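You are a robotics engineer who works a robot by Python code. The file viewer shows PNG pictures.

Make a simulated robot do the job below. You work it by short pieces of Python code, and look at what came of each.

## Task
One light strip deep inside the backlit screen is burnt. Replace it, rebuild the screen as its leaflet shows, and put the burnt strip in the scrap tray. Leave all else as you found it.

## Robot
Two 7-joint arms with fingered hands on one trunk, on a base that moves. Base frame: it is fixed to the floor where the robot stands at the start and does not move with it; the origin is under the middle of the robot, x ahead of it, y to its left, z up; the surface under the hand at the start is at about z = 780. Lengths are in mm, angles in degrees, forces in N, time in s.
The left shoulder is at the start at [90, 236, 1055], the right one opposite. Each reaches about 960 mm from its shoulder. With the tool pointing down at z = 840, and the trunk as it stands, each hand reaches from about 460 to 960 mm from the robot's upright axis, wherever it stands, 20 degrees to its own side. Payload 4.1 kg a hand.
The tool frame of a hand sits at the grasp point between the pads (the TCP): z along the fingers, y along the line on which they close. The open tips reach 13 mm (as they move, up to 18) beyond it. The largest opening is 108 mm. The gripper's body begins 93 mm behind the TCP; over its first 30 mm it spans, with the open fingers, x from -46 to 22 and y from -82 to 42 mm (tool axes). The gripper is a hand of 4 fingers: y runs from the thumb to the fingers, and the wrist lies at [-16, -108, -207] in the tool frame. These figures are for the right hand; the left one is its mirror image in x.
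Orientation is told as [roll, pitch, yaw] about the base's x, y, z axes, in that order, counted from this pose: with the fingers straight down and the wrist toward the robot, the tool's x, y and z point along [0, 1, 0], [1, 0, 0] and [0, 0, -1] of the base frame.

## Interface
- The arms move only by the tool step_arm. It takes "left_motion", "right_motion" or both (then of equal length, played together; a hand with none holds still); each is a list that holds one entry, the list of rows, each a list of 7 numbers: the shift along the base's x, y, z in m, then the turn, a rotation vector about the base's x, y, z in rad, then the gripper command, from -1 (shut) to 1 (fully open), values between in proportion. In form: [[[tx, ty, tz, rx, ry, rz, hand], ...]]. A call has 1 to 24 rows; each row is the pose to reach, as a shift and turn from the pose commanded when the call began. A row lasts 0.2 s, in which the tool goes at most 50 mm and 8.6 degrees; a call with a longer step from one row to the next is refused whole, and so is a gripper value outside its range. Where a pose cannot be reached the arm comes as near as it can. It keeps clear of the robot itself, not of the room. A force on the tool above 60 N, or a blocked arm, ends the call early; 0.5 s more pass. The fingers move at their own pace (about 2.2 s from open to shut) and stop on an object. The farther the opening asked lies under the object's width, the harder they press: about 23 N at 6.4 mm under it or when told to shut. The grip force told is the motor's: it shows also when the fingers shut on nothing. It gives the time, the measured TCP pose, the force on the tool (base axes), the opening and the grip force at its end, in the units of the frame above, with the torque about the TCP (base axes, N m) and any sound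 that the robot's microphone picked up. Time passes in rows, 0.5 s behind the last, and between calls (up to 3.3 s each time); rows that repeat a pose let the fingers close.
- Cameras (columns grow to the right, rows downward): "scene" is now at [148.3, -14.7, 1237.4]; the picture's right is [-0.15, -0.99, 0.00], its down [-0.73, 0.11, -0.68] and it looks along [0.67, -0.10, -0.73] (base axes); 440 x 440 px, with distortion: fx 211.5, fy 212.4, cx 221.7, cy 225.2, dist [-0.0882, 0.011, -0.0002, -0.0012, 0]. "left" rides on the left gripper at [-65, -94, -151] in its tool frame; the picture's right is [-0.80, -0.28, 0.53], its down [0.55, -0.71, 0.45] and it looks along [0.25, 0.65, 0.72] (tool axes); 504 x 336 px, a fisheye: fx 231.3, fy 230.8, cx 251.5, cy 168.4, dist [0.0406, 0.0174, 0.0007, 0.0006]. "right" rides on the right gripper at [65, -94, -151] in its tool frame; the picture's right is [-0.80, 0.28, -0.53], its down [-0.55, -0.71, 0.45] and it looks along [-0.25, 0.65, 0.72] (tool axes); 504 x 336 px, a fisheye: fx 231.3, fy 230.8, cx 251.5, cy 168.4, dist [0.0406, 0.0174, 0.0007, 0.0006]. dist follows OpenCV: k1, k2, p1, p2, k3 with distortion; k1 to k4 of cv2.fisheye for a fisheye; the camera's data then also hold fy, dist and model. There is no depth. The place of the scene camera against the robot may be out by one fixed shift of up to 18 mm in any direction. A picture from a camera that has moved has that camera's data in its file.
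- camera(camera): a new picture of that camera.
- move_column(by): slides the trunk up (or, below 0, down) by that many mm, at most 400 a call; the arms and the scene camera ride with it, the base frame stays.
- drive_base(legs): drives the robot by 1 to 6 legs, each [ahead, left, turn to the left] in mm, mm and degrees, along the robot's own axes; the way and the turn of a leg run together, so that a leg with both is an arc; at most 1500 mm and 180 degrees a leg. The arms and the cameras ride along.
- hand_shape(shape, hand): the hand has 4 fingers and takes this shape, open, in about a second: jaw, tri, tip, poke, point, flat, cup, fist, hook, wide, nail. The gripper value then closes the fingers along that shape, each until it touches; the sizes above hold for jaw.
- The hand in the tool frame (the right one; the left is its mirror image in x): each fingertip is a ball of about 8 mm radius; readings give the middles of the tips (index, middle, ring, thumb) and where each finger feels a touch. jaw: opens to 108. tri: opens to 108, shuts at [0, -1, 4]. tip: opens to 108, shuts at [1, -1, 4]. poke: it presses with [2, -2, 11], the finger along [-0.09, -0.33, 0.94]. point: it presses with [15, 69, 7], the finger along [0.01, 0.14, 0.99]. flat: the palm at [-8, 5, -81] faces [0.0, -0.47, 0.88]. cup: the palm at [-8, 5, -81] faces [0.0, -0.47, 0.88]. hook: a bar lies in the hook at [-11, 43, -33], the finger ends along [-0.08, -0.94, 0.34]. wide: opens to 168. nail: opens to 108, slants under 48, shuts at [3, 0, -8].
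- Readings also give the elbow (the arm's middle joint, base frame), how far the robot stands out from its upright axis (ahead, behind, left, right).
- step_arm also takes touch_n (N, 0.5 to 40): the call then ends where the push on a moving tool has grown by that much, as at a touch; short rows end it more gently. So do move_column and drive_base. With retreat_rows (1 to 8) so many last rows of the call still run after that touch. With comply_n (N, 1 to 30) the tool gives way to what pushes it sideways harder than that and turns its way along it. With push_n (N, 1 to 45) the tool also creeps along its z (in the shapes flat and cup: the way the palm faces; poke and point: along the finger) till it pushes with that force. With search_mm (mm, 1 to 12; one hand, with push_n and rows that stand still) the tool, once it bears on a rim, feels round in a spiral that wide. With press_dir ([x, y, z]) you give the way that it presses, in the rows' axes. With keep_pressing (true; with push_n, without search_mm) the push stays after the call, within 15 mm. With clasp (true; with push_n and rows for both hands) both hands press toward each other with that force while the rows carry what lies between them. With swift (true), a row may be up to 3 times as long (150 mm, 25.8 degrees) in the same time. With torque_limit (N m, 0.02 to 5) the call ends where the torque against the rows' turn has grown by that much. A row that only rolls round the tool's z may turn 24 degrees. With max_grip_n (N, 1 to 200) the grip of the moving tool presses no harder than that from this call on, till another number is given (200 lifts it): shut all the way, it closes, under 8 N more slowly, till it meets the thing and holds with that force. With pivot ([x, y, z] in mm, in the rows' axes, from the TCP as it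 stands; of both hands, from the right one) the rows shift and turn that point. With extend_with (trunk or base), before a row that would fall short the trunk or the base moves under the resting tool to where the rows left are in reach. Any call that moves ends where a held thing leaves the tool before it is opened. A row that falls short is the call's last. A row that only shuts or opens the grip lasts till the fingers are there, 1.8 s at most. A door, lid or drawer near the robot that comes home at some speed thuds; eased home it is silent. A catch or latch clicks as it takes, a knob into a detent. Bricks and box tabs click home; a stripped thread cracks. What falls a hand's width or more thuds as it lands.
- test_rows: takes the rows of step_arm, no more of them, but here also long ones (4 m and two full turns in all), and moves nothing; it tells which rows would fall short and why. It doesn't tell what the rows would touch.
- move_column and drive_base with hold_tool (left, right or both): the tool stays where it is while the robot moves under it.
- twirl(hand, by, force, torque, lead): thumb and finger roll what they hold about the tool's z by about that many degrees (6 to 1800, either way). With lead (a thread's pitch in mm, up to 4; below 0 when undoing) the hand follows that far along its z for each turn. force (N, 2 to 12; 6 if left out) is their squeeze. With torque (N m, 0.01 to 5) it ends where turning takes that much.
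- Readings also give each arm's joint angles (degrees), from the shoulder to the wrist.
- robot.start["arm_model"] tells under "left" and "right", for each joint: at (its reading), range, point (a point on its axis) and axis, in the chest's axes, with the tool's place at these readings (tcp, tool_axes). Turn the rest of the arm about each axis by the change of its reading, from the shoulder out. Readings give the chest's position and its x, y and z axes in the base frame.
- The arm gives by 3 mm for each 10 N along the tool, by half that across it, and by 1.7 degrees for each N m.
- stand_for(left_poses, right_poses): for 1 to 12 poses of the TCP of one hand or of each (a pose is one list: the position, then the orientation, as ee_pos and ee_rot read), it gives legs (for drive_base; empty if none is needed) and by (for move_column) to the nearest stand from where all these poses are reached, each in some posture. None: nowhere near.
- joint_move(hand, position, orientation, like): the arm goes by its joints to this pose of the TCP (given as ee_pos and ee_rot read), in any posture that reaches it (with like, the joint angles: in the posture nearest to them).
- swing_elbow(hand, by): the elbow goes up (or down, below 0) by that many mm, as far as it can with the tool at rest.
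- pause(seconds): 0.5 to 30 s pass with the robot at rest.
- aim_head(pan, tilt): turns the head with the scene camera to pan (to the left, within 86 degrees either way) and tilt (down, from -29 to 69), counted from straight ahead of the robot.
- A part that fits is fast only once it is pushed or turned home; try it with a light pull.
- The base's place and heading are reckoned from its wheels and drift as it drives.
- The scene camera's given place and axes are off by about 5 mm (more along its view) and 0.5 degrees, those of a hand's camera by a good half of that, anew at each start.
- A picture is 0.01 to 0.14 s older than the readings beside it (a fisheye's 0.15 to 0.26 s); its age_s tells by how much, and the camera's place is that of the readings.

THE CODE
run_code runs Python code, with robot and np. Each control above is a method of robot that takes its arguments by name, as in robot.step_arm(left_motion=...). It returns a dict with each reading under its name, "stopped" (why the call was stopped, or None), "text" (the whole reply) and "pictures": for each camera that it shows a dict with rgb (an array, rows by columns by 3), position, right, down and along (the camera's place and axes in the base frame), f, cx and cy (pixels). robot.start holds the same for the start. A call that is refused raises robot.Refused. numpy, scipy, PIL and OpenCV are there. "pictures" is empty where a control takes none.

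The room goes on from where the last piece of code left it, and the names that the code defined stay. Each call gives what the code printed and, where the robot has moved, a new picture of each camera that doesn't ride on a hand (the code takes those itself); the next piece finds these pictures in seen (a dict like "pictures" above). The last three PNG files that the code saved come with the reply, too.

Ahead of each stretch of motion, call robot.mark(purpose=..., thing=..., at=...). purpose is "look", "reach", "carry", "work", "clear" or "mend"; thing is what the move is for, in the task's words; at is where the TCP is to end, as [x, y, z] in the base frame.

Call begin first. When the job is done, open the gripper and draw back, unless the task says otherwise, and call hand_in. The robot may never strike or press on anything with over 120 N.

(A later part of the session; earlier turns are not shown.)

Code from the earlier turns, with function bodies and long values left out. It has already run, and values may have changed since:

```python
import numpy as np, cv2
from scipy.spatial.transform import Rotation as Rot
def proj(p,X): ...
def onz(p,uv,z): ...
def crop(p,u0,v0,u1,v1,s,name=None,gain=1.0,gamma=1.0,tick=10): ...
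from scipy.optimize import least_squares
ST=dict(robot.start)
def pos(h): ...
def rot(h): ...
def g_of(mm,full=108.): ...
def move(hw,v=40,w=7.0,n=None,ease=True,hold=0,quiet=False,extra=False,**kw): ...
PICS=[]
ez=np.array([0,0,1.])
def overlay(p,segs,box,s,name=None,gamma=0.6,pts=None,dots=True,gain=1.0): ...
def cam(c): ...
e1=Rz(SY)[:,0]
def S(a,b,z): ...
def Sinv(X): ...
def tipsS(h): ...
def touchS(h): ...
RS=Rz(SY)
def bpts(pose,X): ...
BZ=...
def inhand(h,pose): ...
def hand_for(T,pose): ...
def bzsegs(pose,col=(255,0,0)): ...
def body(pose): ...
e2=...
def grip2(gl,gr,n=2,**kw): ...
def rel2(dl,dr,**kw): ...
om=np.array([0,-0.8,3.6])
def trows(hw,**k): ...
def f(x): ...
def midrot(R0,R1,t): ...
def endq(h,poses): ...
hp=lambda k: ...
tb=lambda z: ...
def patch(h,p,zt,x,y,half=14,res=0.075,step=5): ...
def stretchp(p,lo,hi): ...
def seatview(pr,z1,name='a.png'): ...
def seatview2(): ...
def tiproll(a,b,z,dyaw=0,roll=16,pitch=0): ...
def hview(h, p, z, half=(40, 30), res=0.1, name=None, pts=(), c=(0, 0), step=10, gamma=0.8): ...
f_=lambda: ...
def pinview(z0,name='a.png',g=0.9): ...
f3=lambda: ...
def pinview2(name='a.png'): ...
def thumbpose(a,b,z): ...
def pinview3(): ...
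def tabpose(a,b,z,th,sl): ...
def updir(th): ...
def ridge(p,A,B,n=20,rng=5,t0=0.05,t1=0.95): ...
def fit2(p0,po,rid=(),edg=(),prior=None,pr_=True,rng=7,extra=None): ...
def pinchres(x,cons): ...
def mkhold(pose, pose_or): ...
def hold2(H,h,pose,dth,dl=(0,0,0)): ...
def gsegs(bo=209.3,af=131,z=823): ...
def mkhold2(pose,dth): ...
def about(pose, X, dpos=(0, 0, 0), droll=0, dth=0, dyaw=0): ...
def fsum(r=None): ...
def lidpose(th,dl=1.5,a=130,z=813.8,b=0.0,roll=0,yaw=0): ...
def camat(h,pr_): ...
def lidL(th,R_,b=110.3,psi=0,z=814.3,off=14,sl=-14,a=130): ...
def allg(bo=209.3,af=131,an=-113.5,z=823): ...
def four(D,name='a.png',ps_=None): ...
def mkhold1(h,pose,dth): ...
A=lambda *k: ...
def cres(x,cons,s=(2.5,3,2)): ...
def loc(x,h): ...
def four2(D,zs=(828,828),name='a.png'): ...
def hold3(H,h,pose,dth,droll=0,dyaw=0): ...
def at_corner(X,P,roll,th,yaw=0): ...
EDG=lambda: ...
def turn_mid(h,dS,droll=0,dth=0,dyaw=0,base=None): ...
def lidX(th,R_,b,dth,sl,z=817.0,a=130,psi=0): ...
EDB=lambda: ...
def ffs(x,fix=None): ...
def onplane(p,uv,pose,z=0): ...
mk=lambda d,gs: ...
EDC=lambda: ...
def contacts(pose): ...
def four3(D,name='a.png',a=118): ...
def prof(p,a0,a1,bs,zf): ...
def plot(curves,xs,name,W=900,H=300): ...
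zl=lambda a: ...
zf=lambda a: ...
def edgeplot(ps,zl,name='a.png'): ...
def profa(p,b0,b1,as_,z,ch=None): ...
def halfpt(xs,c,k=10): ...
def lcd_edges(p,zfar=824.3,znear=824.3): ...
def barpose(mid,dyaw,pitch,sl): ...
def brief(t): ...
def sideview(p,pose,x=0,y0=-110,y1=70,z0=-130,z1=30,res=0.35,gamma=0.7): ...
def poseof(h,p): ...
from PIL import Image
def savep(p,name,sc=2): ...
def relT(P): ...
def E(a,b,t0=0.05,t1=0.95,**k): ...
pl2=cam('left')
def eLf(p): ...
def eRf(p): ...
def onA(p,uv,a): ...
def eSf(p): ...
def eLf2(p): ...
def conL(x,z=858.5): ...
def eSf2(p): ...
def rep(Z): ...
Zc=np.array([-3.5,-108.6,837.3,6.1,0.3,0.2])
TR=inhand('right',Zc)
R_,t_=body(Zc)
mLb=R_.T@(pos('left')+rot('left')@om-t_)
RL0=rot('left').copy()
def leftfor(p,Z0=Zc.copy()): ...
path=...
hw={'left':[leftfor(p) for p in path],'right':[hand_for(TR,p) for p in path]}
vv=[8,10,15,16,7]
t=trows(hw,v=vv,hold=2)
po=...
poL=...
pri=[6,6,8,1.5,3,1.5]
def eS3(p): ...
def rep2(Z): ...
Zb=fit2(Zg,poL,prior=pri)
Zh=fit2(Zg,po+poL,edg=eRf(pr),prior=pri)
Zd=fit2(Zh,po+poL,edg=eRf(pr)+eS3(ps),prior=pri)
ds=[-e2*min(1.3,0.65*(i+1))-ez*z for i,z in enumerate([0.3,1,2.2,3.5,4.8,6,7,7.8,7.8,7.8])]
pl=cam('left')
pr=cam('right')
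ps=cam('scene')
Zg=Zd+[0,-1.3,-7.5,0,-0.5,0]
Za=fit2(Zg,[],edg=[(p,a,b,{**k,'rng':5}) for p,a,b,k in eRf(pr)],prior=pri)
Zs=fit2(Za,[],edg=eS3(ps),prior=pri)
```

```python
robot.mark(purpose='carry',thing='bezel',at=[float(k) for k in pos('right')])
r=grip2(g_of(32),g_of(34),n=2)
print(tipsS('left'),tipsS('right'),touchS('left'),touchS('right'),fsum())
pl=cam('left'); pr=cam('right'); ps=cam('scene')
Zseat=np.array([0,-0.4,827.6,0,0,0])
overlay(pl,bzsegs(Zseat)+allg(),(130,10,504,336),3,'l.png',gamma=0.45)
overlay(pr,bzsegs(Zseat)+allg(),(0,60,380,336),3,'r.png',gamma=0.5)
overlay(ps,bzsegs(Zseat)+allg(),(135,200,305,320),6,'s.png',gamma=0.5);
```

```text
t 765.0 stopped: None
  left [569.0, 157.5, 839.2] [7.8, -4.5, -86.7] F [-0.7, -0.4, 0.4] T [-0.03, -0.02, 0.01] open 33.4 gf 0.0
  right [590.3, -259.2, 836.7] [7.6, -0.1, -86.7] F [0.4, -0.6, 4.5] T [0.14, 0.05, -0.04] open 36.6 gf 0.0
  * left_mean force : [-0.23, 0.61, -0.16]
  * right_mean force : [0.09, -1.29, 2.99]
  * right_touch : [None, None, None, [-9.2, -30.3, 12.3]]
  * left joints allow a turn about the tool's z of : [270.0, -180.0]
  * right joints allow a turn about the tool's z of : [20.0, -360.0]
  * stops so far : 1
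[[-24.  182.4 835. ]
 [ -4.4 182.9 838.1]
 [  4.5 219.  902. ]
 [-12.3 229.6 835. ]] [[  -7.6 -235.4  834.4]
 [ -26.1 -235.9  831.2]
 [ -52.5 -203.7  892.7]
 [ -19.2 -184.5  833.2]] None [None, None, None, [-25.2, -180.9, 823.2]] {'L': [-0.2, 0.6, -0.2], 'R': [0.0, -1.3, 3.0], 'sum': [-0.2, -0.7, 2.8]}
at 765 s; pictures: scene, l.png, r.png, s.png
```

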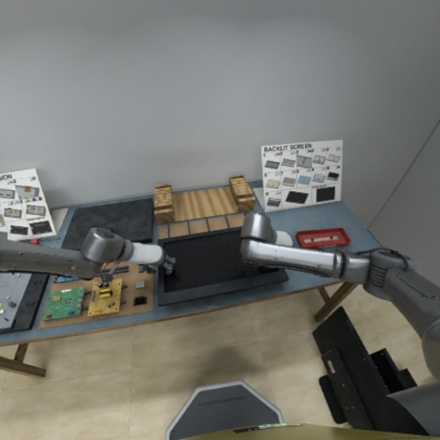

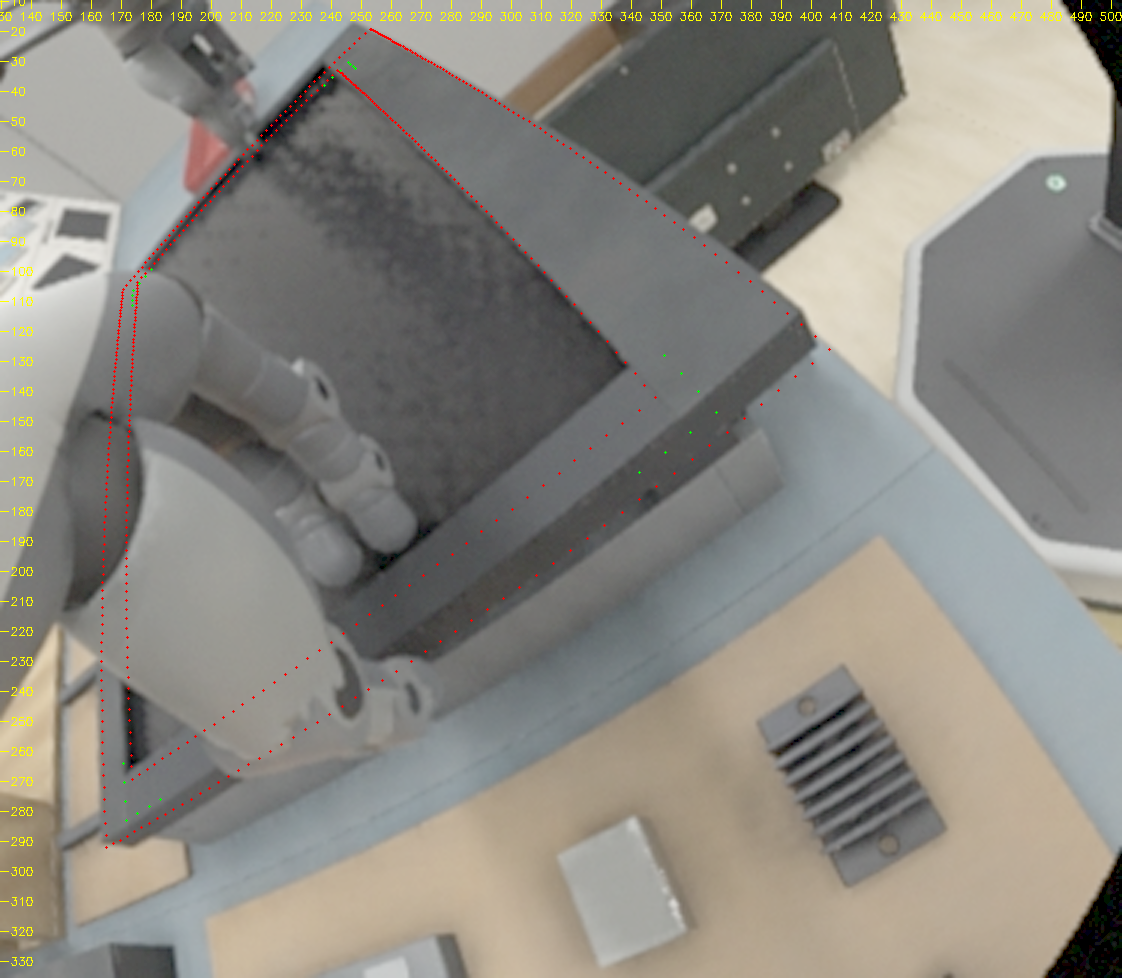

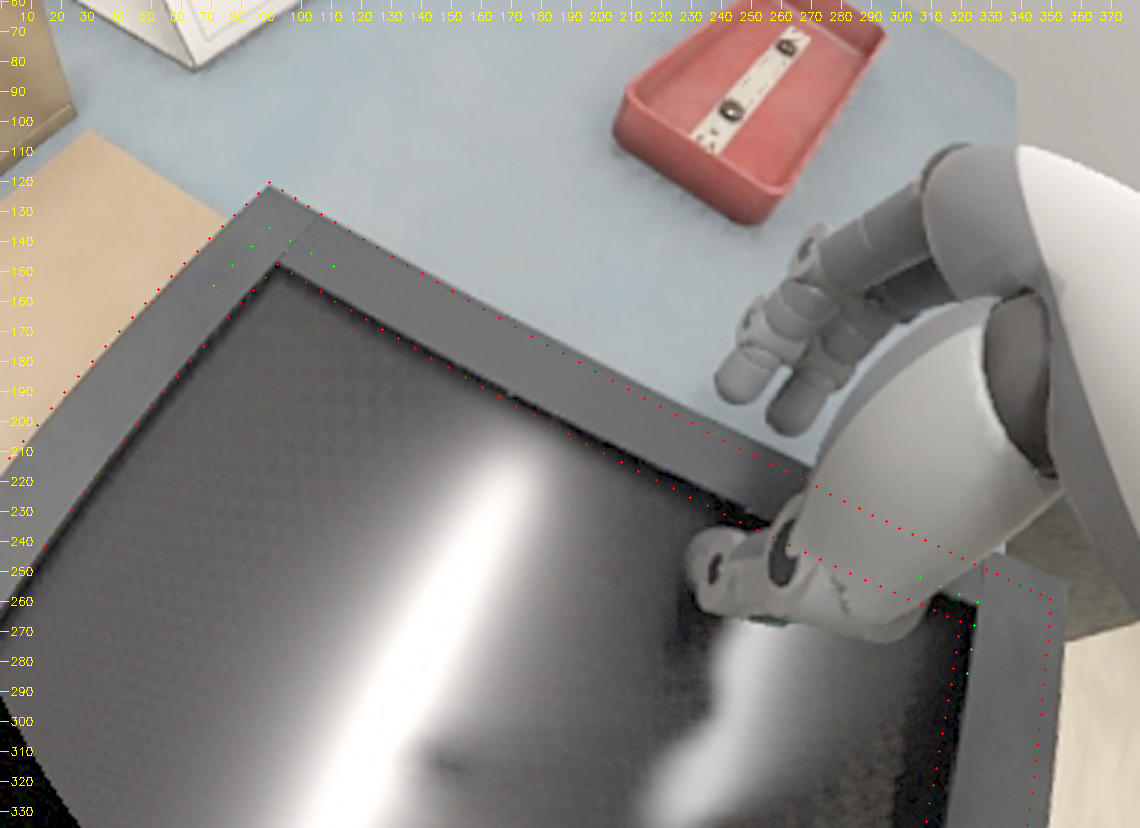

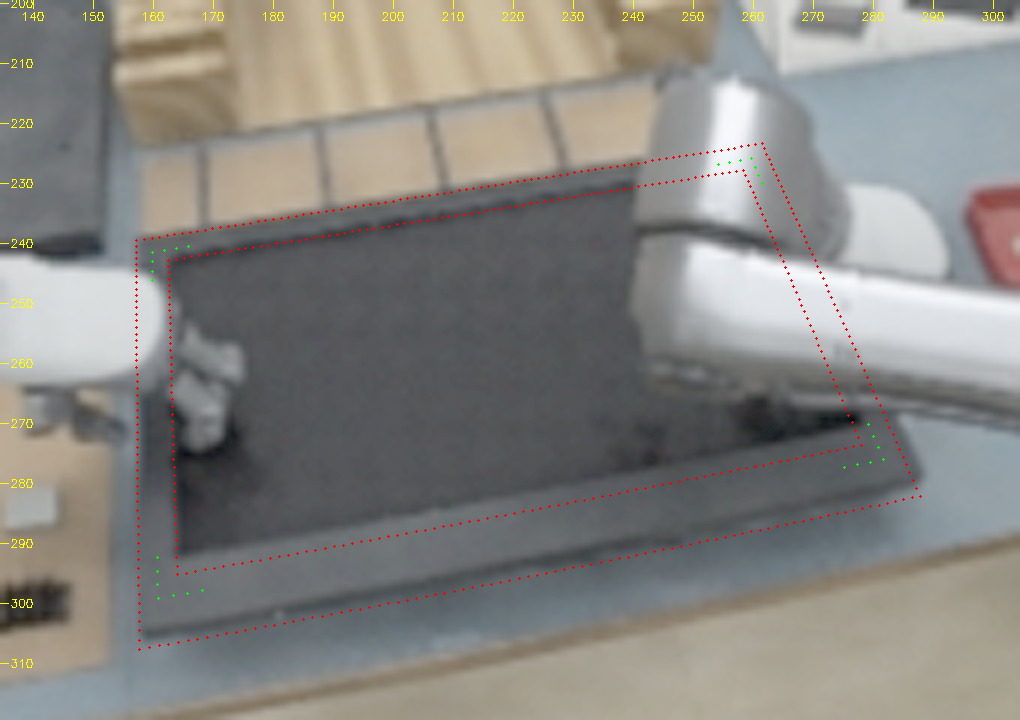

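```python
po=[(pr,BZ['ofr'],np.array([89.5,121.])),(pr,BZ['ifr'],np.array([92.,146.5])),(pr,BZ['inr'],np.array([326.,261.5])),(pr,BZ['onr'],np.array([355.5,254.]))]
poL=[(pl,BZ['inl'],np.array([338.,131.5])),(pl,BZ['onl'],np.array([396.,112.5])),(pl,BZ['ofl'],np.array([164.,290.])),(pl,BZ['ifl'],np.array([172.,266.]))]
Zg=np.array([1,-1.5,834,0,2.5,0])
Za=fit2(Zg,po,edg=eRf(pr),prior=pri); rep2(Za)
Zb=fit2(Zg,poL,prior=pri); rep2(Zb)
Zs=fit2(Za,[],edg=eS3(ps),prior=pri); rep2(Zs)
Zd=fit2(Za,po+poL,edg=eRf(pr)+eS3(ps),prior=pri); rep2(Zd)
crop(pl,300,90,420,210,8,'l.png',gamma=0.4)
crop(pl,140,230,260,320,8,'l2.png',gamma=0.4)
print([(i,k[0],Sinv(np.array(k[-1]['position'])).round(0).tolist()) for i,k in enumerate(PICS[:40])])
```

```text
pose [ -2.2  -2.5 833.1   0.5   1.8   0.7] pts [[-0.0, -0.2], [0.3, 0.7], [-1.0, 0.1], [-0.1, -0.2]] edges [(9, -0.0), (10, -0.3), (10, 0.2), (10, 0.1), (9, -0.2)]
   skirt corners [[134.2, 218.3, 815.7], [139.4, -219.6, 811.6], [-147.7, 214.9, 824.8], [-142.5, -223.0, 820.7]] 
   bars [-21.6 205.8 835.6] [ -16.7 -211.1  831.8]
pose [  2.9  -5.  834.   -0.2   2.1   0.5] pts [[-0.0, 0.2], [0.1, -0.2], [0.0, -0.5], [-0.1, 0.5]] edges []
   skirt corners [[139.7, 215.3, 813.4], [143.9, -222.7, 814.5], [-142.1, 212.6, 823.6], [-137.9, -225.4, 824.8]] 
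   bars [-16.  203.3 834.1] [ -12.1 -213.6  835.2]
pose [  2.6  -2.9 835.6  -0.4   2.3  -0.5] pts [] edges [(10, 0.8), (10, -0.9), (10, -0.0), (10, 0.2), (10, -0.1), (10, 0.0), (10, -0.1), (10, -0.0)]
   skirt corners [[143.4, 214.6, 813.3], [139.4, -223.3, 816.6], [-138.4, 217.3, 824.7], [-142.3, -220.7, 828.0]] 
   bars [-12.5 205.7 834.7] [ -16.2 -211.3  837.8]
pose [  1.9  -2.6 833.4   0.7   3.    0. ] pts [[0.3, 0.1], [0.2, 0.3], [-1.3, -0.0], [0.6, -0.2], [-0.8, 0.6], [0.8, -0.6], [-0.5, 0.6], [-0.6, 1.7]] edges [(9, -0.1), (10, -0.2), (10, -0.1), (10, 0.7), (9, -0.8), (10, 0.6), (10, -1.2), (10, -0.4), (10, -0.5), (10, -0.8), (10, -0.0), (10, -0.1), (10, -0.4)]
   skirt corners [[140.3, 216.7, 813.7], [140.6, -221.3, 808.7], [-141.3, 216.3, 828.3], [-141.0, -221.6, 823.3]] 
   bars [-15.2 205.8 836.6] [ -14.9 -211.1  831.9]
[(0, 'right', [82.0, -531.0, 1052.0]), (1, 'scene', [-430.0, 67.0, 1226.0]), (2, 'right', [100.0, -352.0, 1040.0]), (3, 'scene', [-430.0, 67.0, 1226.0]), (4, 'left', [-110.0, 154.0, 1340.0]), (5, 'right', [101.0, -353.0, 1288.0]), (6, 'scene', [-428.0, 67.0, 1477.0]), (7, 'right', [-300.0, -109.0, 1033.0]), (8, 'right', [-363.0, -45.0, 820.0]), (9, 'left', [-111.0, 154.0, 1342.0]), (10, 'scene', [-431.0, 68.0, 1480.0]), (11, 'right', [-279.0, 65.0, 930.0]), (12, 'left', [-107.0, 159.0, 1338.0]), (13, 'right', [-272.0, 65.0, 920.0]), (14, 'right', [-272.0, 65.0, 921.0]), (15, 'right', [-273.0, 66.0, 926.0]), (16, 'right', [-258.0, 64.0, 940.0]), (17, 'right', [-273.0, 51.0, 900.0]), (18, 'right', [-272.0, 52.0, 907.0]), (19, 'left', [-107.0, 159.0, 1338.0]), (20, 'scene', [-435.0, 72.0, 1480.0]), (21, 'right', [-219.0, 65.0, 981.0]), (22, 'right', [-217.0, 65.0, 978.0]), (23, 'left', [-107.0, 159.0, 1338.0]), (24, 'scene', [-434.0, 72.0, 1480.0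]), (25, 'right', [-142.0, -388.0, 1021.0]), (26, 'left', [-106.0, 156.0, 1337.0]), (27, 'scene', [-434.0, 70.0, 1480.0]), (28, 'right', [-159.0, -423.0, 1034.0]), (29, 'left', [-106.0, 157.0, 1337.0]), (30, 'scene', [-434.0, 70.0, 1480.0]), (31, 'right', [-223.0, -462.0, 1045.0]), (32, 'left', [-106.0, 156.0, 1337.0]), (33, 'scene', [-435.0, 69.0, 1480.0]), (34, 'right', [-159.0, -391.0, 1015.0]), (35, 'left', [-106.0, 156.0, 1337.0]), (36, 'scene', [-434.0, 70.0, 1480.0]), (37, 'right', [-155.0, -389.0, 969.0]), (38, 'right', [-254.0, -392.0, 972.0]), (39, 'scene', [-435.0, 70.0, 1480.0])]
at 765 s; pictures: l.png, l2.png
```

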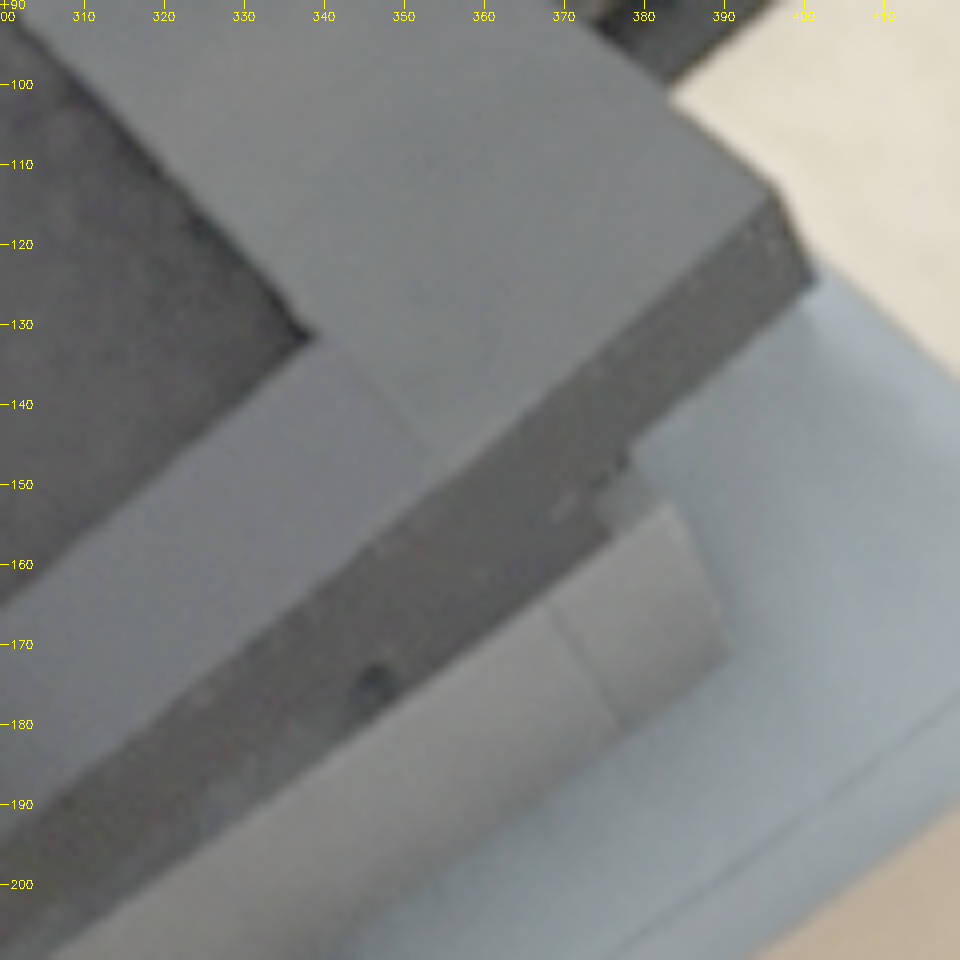

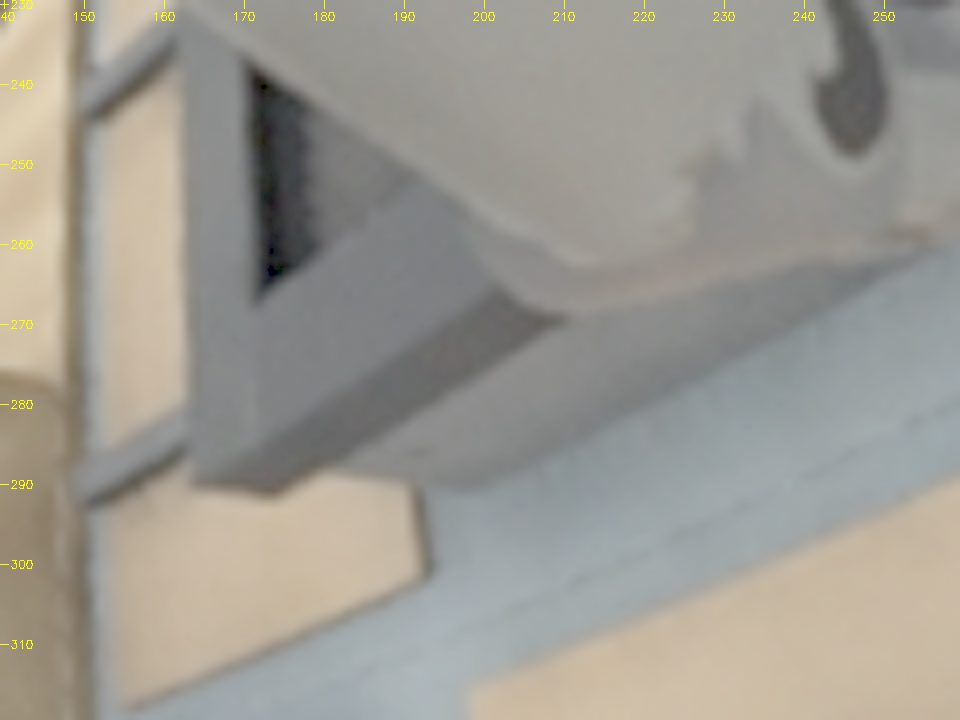

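```python
p6=PICS[6][-1]
Z6=fit2(Zseat,[],edg=[(p6,*E('onr','onl',0.02,0.98,rng=2)),(p6,*E('inr','inl',0.03,0.97,rng=2)),(p6,*E('ofr','ofl',0.05,0.97,rng=2)),(p6,*E('ifr','ifl',0.05,0.9,rng=2)),(p6,*E('inl','ifl',0.03,0.9,rng=2)),(p6,*E('onl','ofl',0.03,0.9,rng=2)),(p6,*E('onr','ofr',0.02,0.9,rng=2))],prior=[5,5,0.01,0.01,0.01,1])
a=overlay(p6,bzsegs(Zseat),(145,210,305,320),6,None,gamma=0.5); b=overlay(ps,bzsegs(Zseat),(145,210,305,320),6,None,gamma=0.5)
Image.fromarray(np.vstack([a,b])).save('s.png')
ls=[k[-1] for k in PICS if k[0]=='left']
for i in range(-8,0): print(i,Sinv(np.array(ls[i]['position'])).round(0))
p=ls[-4]
overlay(p,allg(),(350,100,490,300),6,'l.png',gamma=0.5);
Image.fromarray(np.vstack([crop(PICS[8][-1],0,0,504,336,2,None,gamma=0.6),crop(PICS[7][-1],0,0,504,336,2,None,gamma=0.6)])).save('r.png')
```

```text
pose [  5.3  -2.8 827.6  -0.    0.    0. ] pts [] edges [(10, -0.3), (10, -0.1), (10, 0.2), (10, -0.2), (10, 0.2), (10, -0.0), (10, -0.2)]
-8 [-119. -165.  923.]
-7 [-123. -175.  981.]
-6 [-101.  199.  992.]
-5 [-101.  202.  991.]
-4 [-101.  202.  991.]
-3 [-98. 311. 975.]
-2 [-97. 307. 967.]
-1 [-97. 308. 967.]
at 765 s; pictures: s.png, l.png, r.png
```

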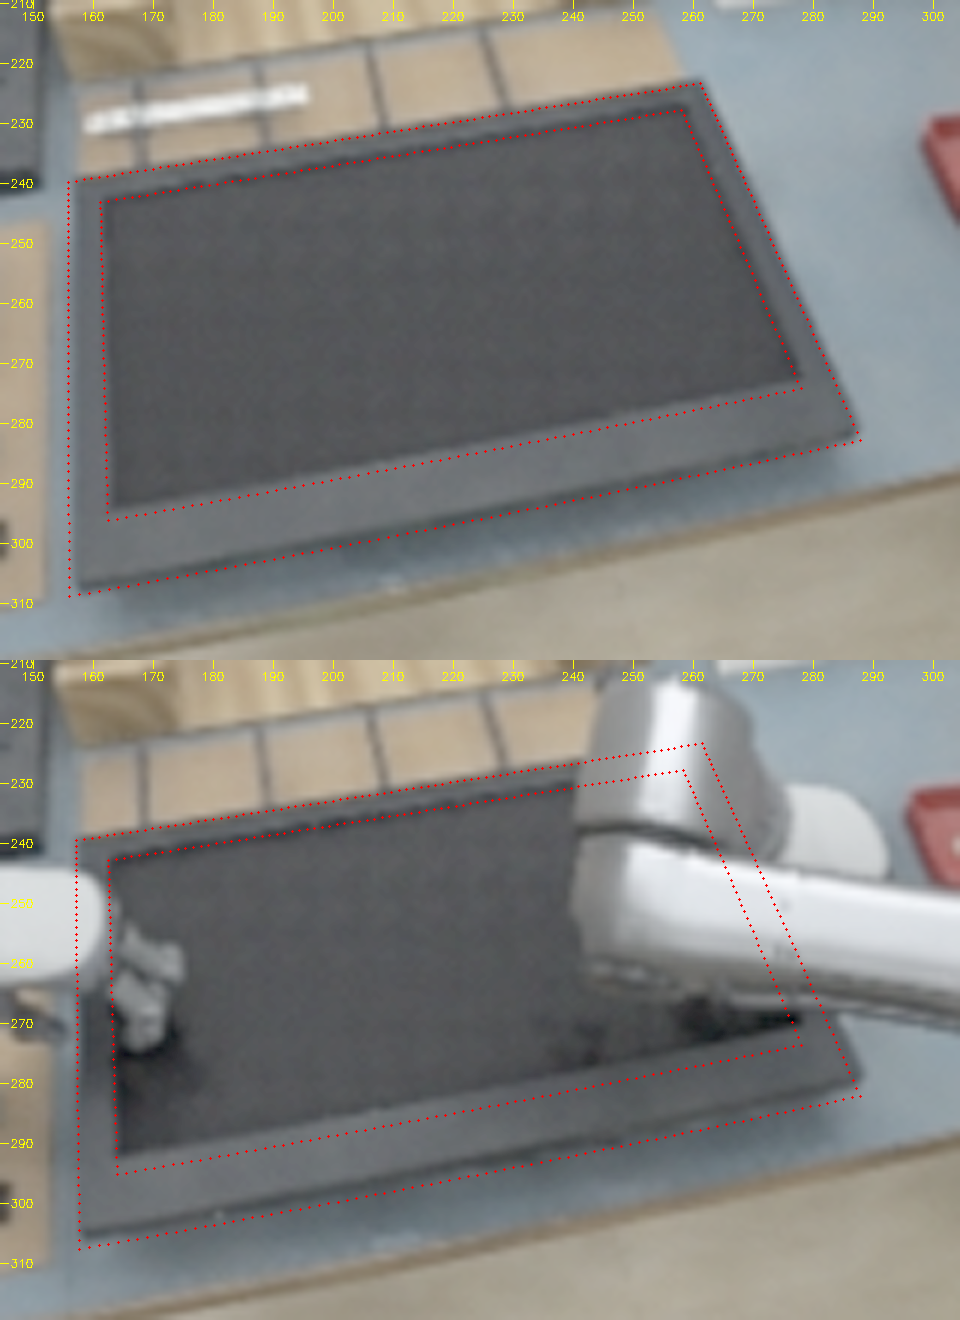

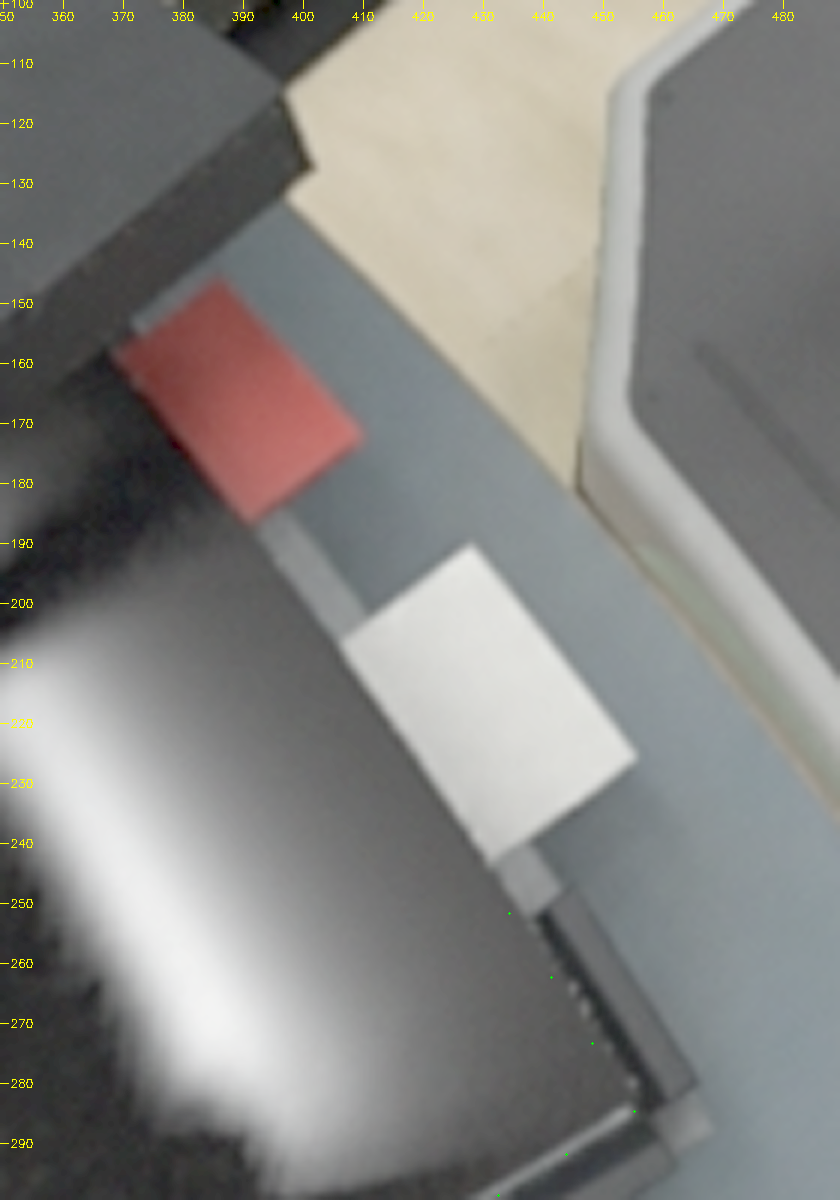

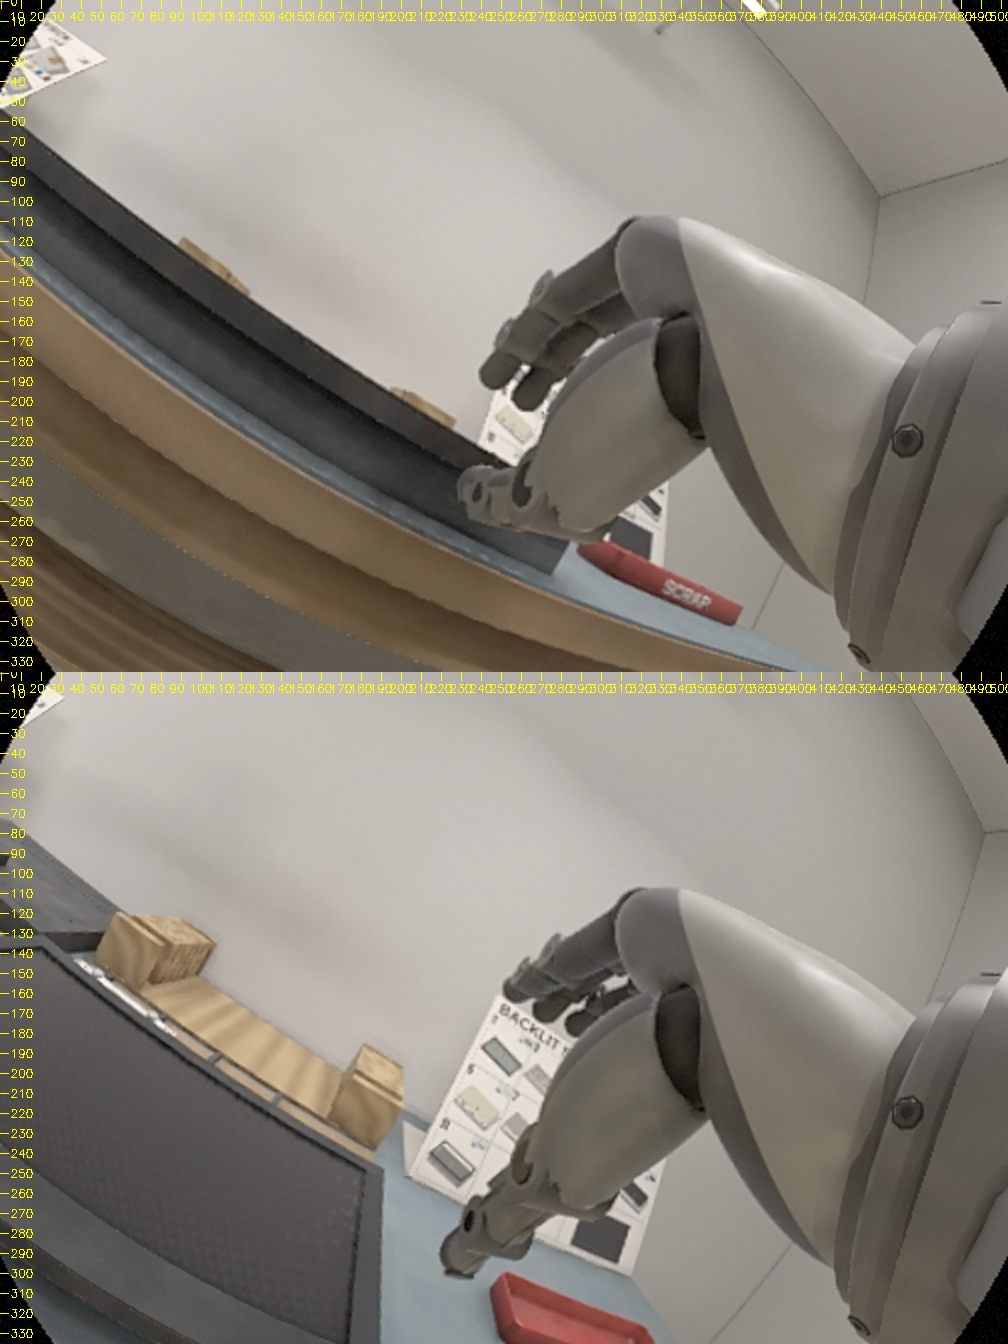

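```python
def regcam(pa,pb,boxes):
    # returns a copy of pa whose pose is adjusted so that fixed patches agree with pb
    ga=cv2.cvtColor(pa['rgb'],cv2.COLOR_RGB2GRAY).astype(np.float32); gb=cv2.cvtColor(pb['rgb'],cv2.COLOR_RGB2GRAY).astype(np.float32)
    X=[];U=[]
    for (u,v,hs,z) in boxes:
        Xw=onz(pb,np.array([u,v],float),z); ua=proj(pa,Xw)
        T=cv2.getRectSubPix(gb,(2*hs+1,2*hs+1),(float(u),float(v)))
        W=np.array([[1,0,ua[0]-hs],[0,1,ua[1]-hs]],np.float32)
        try: cc,W=cv2.findTransformECC(T,ga,W,cv2.MOTION_TRANSLATION,(3,100,1e-5),None,3)
        except Exception as e: print('fail',u,v); continue
        if cc>0.9: X.append(Xw); U.append(W[:,2]+hs); print((u,v),round(cc,3),(W[:,2]+hs-ua).round(2))
    X=np.array(X);U=np.array(U)
    def mk(x):
        q=dict(pa); Rr=Rot.from_rotvec(np.radians(x[3:])).as_matrix(); q['position']=np.array(pa['position'])+x[:3]
        for k in ('right','down','along'): q[k]=Rr@np.array(pa[k])
        return q
    f=lambda x: np.r_[((proj(mk(x),X)-U)/0.1).ravel(),x[:3]/3,x[3:]/0.4]
    x=least_squares(f,np.zeros(6),loss='soft_l1').x; print(x.round(2),np.abs(proj(mk(x),X)-U).max().round(2))
    return mk(x)
bx=[(140,300,8,785),(108,290,10,790),(120,256,9,790),(165,195,10,850),(240,182,9,850),(285,165,12,880),(315,185,12,830),(290,200,10,800),(64,303,12,790),(105,235,9,810),(226,215,7,790),(360,215,10,779),(385,262,10,779)]
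p6r=regcam(p6,ps,bx)
def eSall(p): return [(p,*E('onr','onl',0.02,0.98,rng=2)),(p,*E('inr','inl',0.03,0.97,rng=2)),(p,*E('ofr','ofl',0.25,0.97,rng=2)),(p,*E('ifr','ifl',0.3,0.9,rng=2)),(p,*E('inl','ifl',0.03,0.3,rng=2)),(p,*E('onl','ofl',0.03,0.4,rng=2)),(p,*E('onr','ofr',0.02,0.2,rng=2))]
Z6=fit2(Zseat+[2,0,0,0,0,0],[],edg=eSall(p6r),prior=[5,5,0.01,0.01,0.01,1])
Z6b=fit2(Zseat+[2,0,0,0,0,0],[],edg=eS3(p6r),prior=[5,5,0.01,0.01,0.01,1])
for pit,rol in ((2.3,0),(2.6,0.3),(2.0,0.3)):
    z=827.6+0.5+np.tan(np.radians(pit))*130+abs(rol)*3.6
    Zs=fit2(np.array([2,-2,z,rol,pit,0]),[],edg=eS3(ps),prior=[5,5,0.01,0.01,0.01,1])
p=ls[-4]
print('white',[Sinv(onz(p,np.array(uv,float),814)).round(1).tolist() for uv in ((428,190),(455.5,226))],'red',[Sinv(onz(p,np.array(uv,float),815.5)).round(1).tolist() for uv in ((386,146),(410,172))],'guide',[Sinv(onz(p,np.array(uv,float),823)).round(1).tolist() for uv in ((445,248),(465.5,280),(441,251))])
p=pl2
print('pcb',[Sinv(onz(p,np.array(uv,float),824)).round(1).tolist() for uv in ((455.5,256.5),(480,295))],'guide',[Sinv(onz(p,np.array(uv,float),823)).round(1).tolist() for uv in ((383,209),(412,256),(377,213))])
```

```text
(140, 300) 0.977 [ 0.82 -1.18]
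fail 120 256
(165, 195) 0.972 [ 0.66 -0.92]
(240, 182) 0.982 [ 0.42 -0.71]
(285, 165) 0.991 [ 0.14 -0.76]
(315, 185) 0.993 [ 0.17 -0.7 ]
(290, 200) 0.996 [ 0.16 -0.75]
(64, 303) 0.938 [ 1.38 -1.47]
(226, 215) 0.988 [ 0.25 -1.  ]
fail 385 262
[-1.42  0.8   3.54  0.04  0.31  0.09] 0.2
pose [  1.2  -0.5 827.6  -0.    0.    0.2] pts [] edges [(10, -0.4), (10, -0.1), (10, 0.3), (10, -0.0), (10, 0.2), (10, 0.1), (10, -0.4)]
pose [  0.2  -1.2 827.6  -0.    0.   -0.3] pts [] edges [(10, 1.0), (10, -0.7), (10, -0.0), (10, 0.2), (10, -0.2), (10, 0.2), (10, 0.2), (10, -0.6)]
pose [  4.   -3.  833.3  -0.    2.3  -0.3] pts [] edges [(10, 0.9), (10, -0.8), (10, -0.0), (10, 0.1), (10, -0.2), (10, 0.1), (10, 0.1), (10, -0.3)]
pose [  2.8  -3.1 835.1   0.3   2.6  -0.2] pts [] edges [(10, 0.9), (10, -0.8), (10, 0.0), (10, 0.1), (10, -0.3), (10, 0.0), (10, -0.0), (10, -0.1)]
pose [  3.7  -3.  833.7   0.3   2.   -0.1] pts [] edges [(10, 0.8), (10, -0.9), (10, -0.1), (10, 0.3), (10, -0.1), (10, 0.1), (10, 0.2), (10, -0.4)]
white [[-136.3, 145.6, 814.0], [-135.7, 178.3, 814.0]] red [[-134.2, 93.8, 815.5], [-134.4, 125.9, 815.5]] guide [[-120.3, 186.9, 823.0], [-120.1, 210.3, 823.0], [-117.2, 187.0, 823.0]]
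pcb [[-134.4, -175.1, 824.0], [-134.5, -158.9, 824.0]] guide [[-120.6, -209.0, 823.0], [-120.6, -184.6, 823.0], [-117.4, -209.0, 823.0]]
at 765 s; pictures: none, as the robot has not moved
```

```python
def fingerpose(h,R,a,b,zlow):
    t=np.array(ST[h+'_fingertips'])[:2]@R.T
    p=S(a,b,0)-t.mean(0); p[2]=zlow-t[:,2].min(); return p,R
RLp=rot('left').copy(); RRp=(RS@Rot.from_euler('x',6,degrees=True).as_matrix()@RS.T)@rot('right')
FL=fingerpose('left',RLp,-18,207,847.5); FR=fingerpose('right',RRp,-20,-210.5,846)
for h,P in (('left',FL),('right',FR)): print(h,Sinv(P[0]+np.array(ST[h+'_fingertips'])@P[1].T).round(1).tolist())
wl=[(pos('left')+ez*10,RLp),(np.r_[(pos('left')[:2]*0.7+FL[0][:2]*0.3),FL[0][2]+2],RLp),FL]
wr=[(pos('right')+ez*13,midrot(rot('right'),RRp,0.3)),(np.r_[(pos('right')[:2]*0.7+FR[0][:2]*0.3),FR[0][2]+2],midrot(rot('right'),RRp,0.6)),FR]
t=trows({'left':wl,'right':wr},v=10,hold=1); print(t)
robot.mark(purpose='reach',thing='bezel',at=[float(k) for k in FR[0]])
r=move({'left':wl,'right':wr},v=10,hold=1)
print(tipsS('left'),tipsS('right'),touchS('left'),touchS('right'),fsum())
pl=cam('left'); pr=cam('right'); ps=cam('scene')
Zs=fit2(np.array([3,-3,834,0.2,2.3,0]),[],edg=eS3(ps),prior=[5,5,0.01,0.01,0.01,1])
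savep(pl,'l.png'); savep(pr,'r.png')
```

```text
left [[-27.8, 206.7, 847.5], [-8.2, 207.3, 850.6], [0.7, 243.4, 914.5], [-16.1, 254.0, 847.5]]
right [[-10.7, -210.4, 849.2], [-29.3, -210.6, 846.0], [-55.7, -185.0, 910.5], [-22.3, -159.6, 853.4]]
(7, ['every row is in reach'])
t 767.0 stopped: None
  left [562.8, 182.1, 850.3] [7.8, -4.5, -86.7] F [0.0, -0.2, -0.3] T [-0.03, 0.02, -0.01] open 33.4 gf 0.0
  right [585.7, -233.7, 853.0] [7.6, 5.7, -86.7] F [-0.6, 0.0, 0.2] T [0.0, -0.04, 0.01] open 34.0 gf 0.1
  * left joints allow a turn about the tool's z of : [260.0, -170.0]
  * right joints allow a turn about the tool's z of : [10.0, -360.0]
  * stops so far : 1
[[-28.7 207.3 846.1]
 [ -9.1 207.8 849.2]
 [ -0.2 243.9 913.1]
 [-17.  254.5 846.1]] [[ -10.7 -209.3  848.2]
 [ -29.2 -209.5  845. ]
 [ -55.6 -183.7  909.4]
 [ -22.2 -160.1  852. ]] None None {'L': [-0.0, -0.2, -0.3], 'R': [-0.6, 0.0, 0.2], 'sum': [-0.6, -0.2, -0.1]}
pose [  3.5  -2.8 834.    0.2   2.3  -0.1] pts [] edges [(10, 0.8), (10, -0.8), (10, 0.0), (10, 0.1), (10, -0.2), (10, 0.1), (10, 0.1), (10, -0.2)]
at 767 s; pictures: scene, l.png, r.png
```

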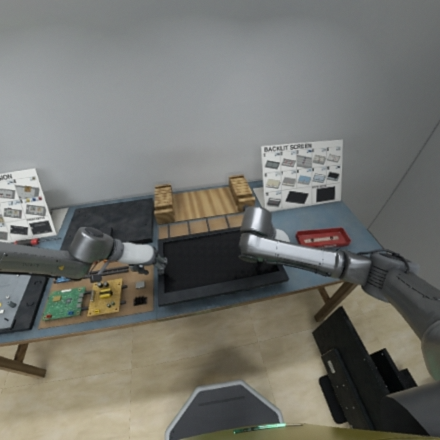

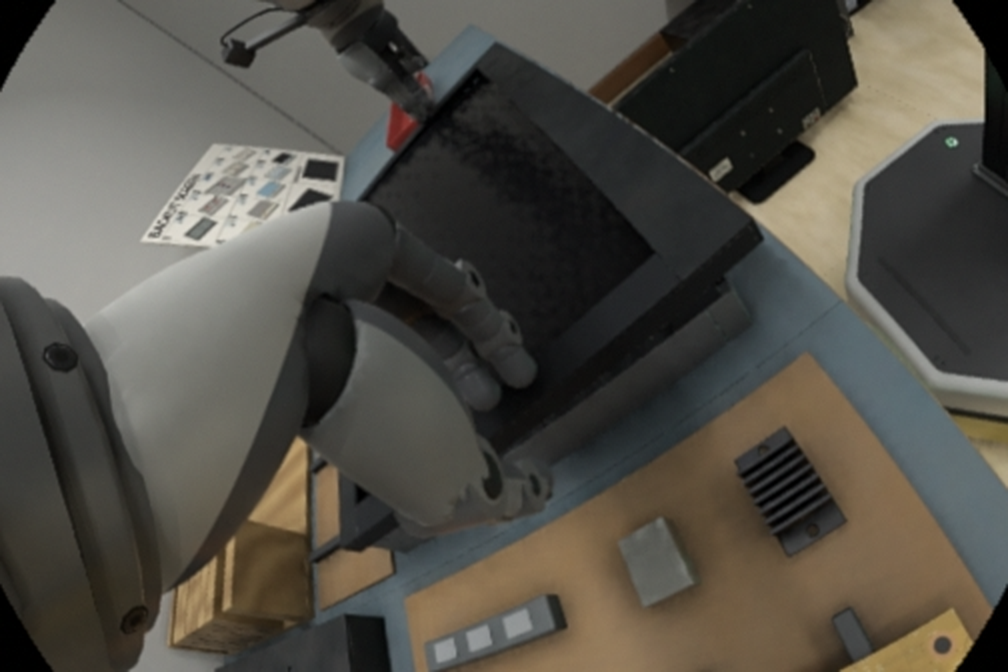

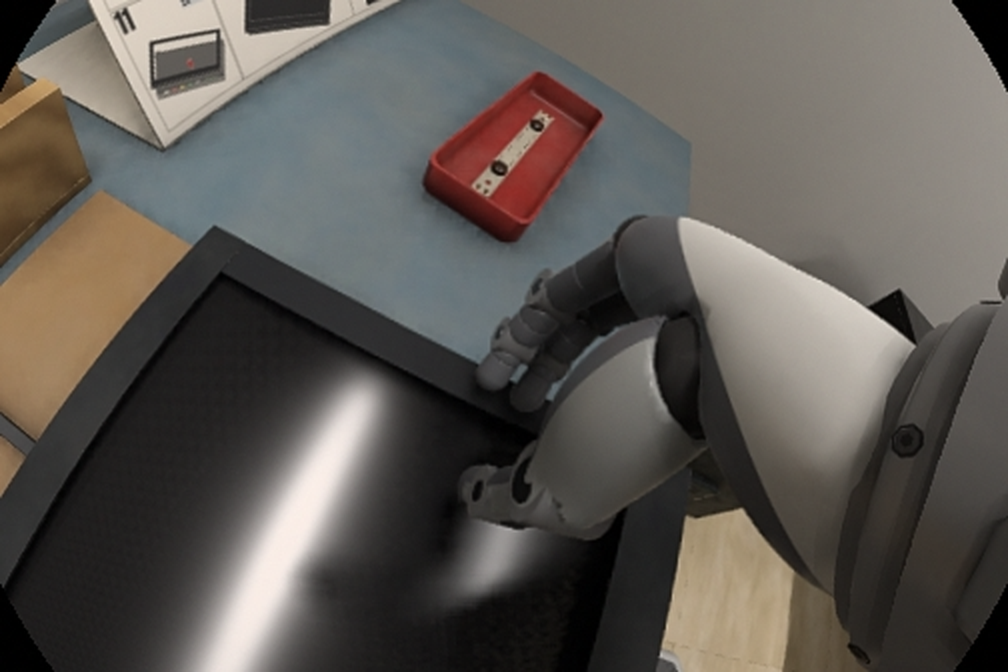

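```python
d=-3.8*e1+2.4*e2
fr=[0,0,0,0,0,1/6,2/6,3/6,4/6,5/6,1,1,1,1,1]
robot.mark(purpose='work',thing='bezel',at=[float(k) for k in pos('right')+d-ez*9.5])
try:
    r=rel2([d*f for f in fr],[d*f for f in fr],push_n=3,press_dir=[0,0,-1])
except robot.Refused as e:
    print('refused',e)
    r=rel2([d*f for f in fr],[d*f for f in fr],push_n=3)
print(tipsS('left'),tipsS('right'),touchS('left'),touchS('right'),fsum())
pl=cam('left'); pr=cam('right'); ps=cam('scene')
Zs=fit2(np.array([0,-1,827.6,0,0,0]),[],edg=eS3(ps),prior=[5,5,0.01,0.01,0.01,1])
overlay(pl,bzsegs(Zseat)+allg(),(130,10,504,336),3,'l.png',gamma=0.45)
overlay(pr,bzsegs(Zseat)+allg(),(0,60,380,336),3,'r.png',gamma=0.5)
overlay(ps,bzsegs(Zseat)+allg(),(135,200,305,320),6,'s.png',gamma=0.5);
```

```text
t 770.5 stopped: None
  left [558.9, 182.8, 849.5] [7.8, -4.6, -86.7] F [0.6, -0.4, 3.1] T [-0.13, 0.04, 0.02] open 32.0 gf 0.0
  right [581.3, -232.2, 851.4] [7.6, 5.6, -86.7] F [0.2, 0.2, 1.8] T [-0.06, 0.02, 0.05] open 33.5 gf 0.0
  * left_mean force : [1.11, -1.06, 3.45]
  * left_touch : [[-14.0, 24.3, 13.3], None, None, None]
  * right_mean force : [0.98, -0.62, 2.97]
  * right_touch : [None, [-14.3, 22.4, 13.1], None, None]
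  * left joints allow a turn about the tool's z of : [260.0, -150.0]
  * right joints allow a turn about the tool's z of : [10.0, -360.0]
  * stops so far : 1
[[-32.1 207.2 845.3]
 [-13.3 207.6 848.1]
 [ -4.1 245.  912.3]
 [-20.8 255.5 845.2]] [[ -15.  -207.5  846.7]
 [ -35.  -207.8  843.7]
 [ -59.9 -181.8  907.8]
 [ -26.5 -158.3  850.3]] [[-34.8, 206.5, 836.4], None, None, None] [None, [-37.6, -204.5, 834.4], None, None] {'L': [1.0, -1.1, 3.4], 'R': [0.9, -0.7, 3.0], 'sum': [2.0, -1.8, 6.4]}
pose [  6.8  -1.5 827.6  -0.    0.   -0.2] pts [] edges [(10, 0.7), (10, -1.1), (10, -0.6), (10, 0.7), (10, 0.4), (10, 0.5), (9, 0.4), (10, -1.8)]
at 771 s; pictures: scene, l.png, r.png, s.png
```

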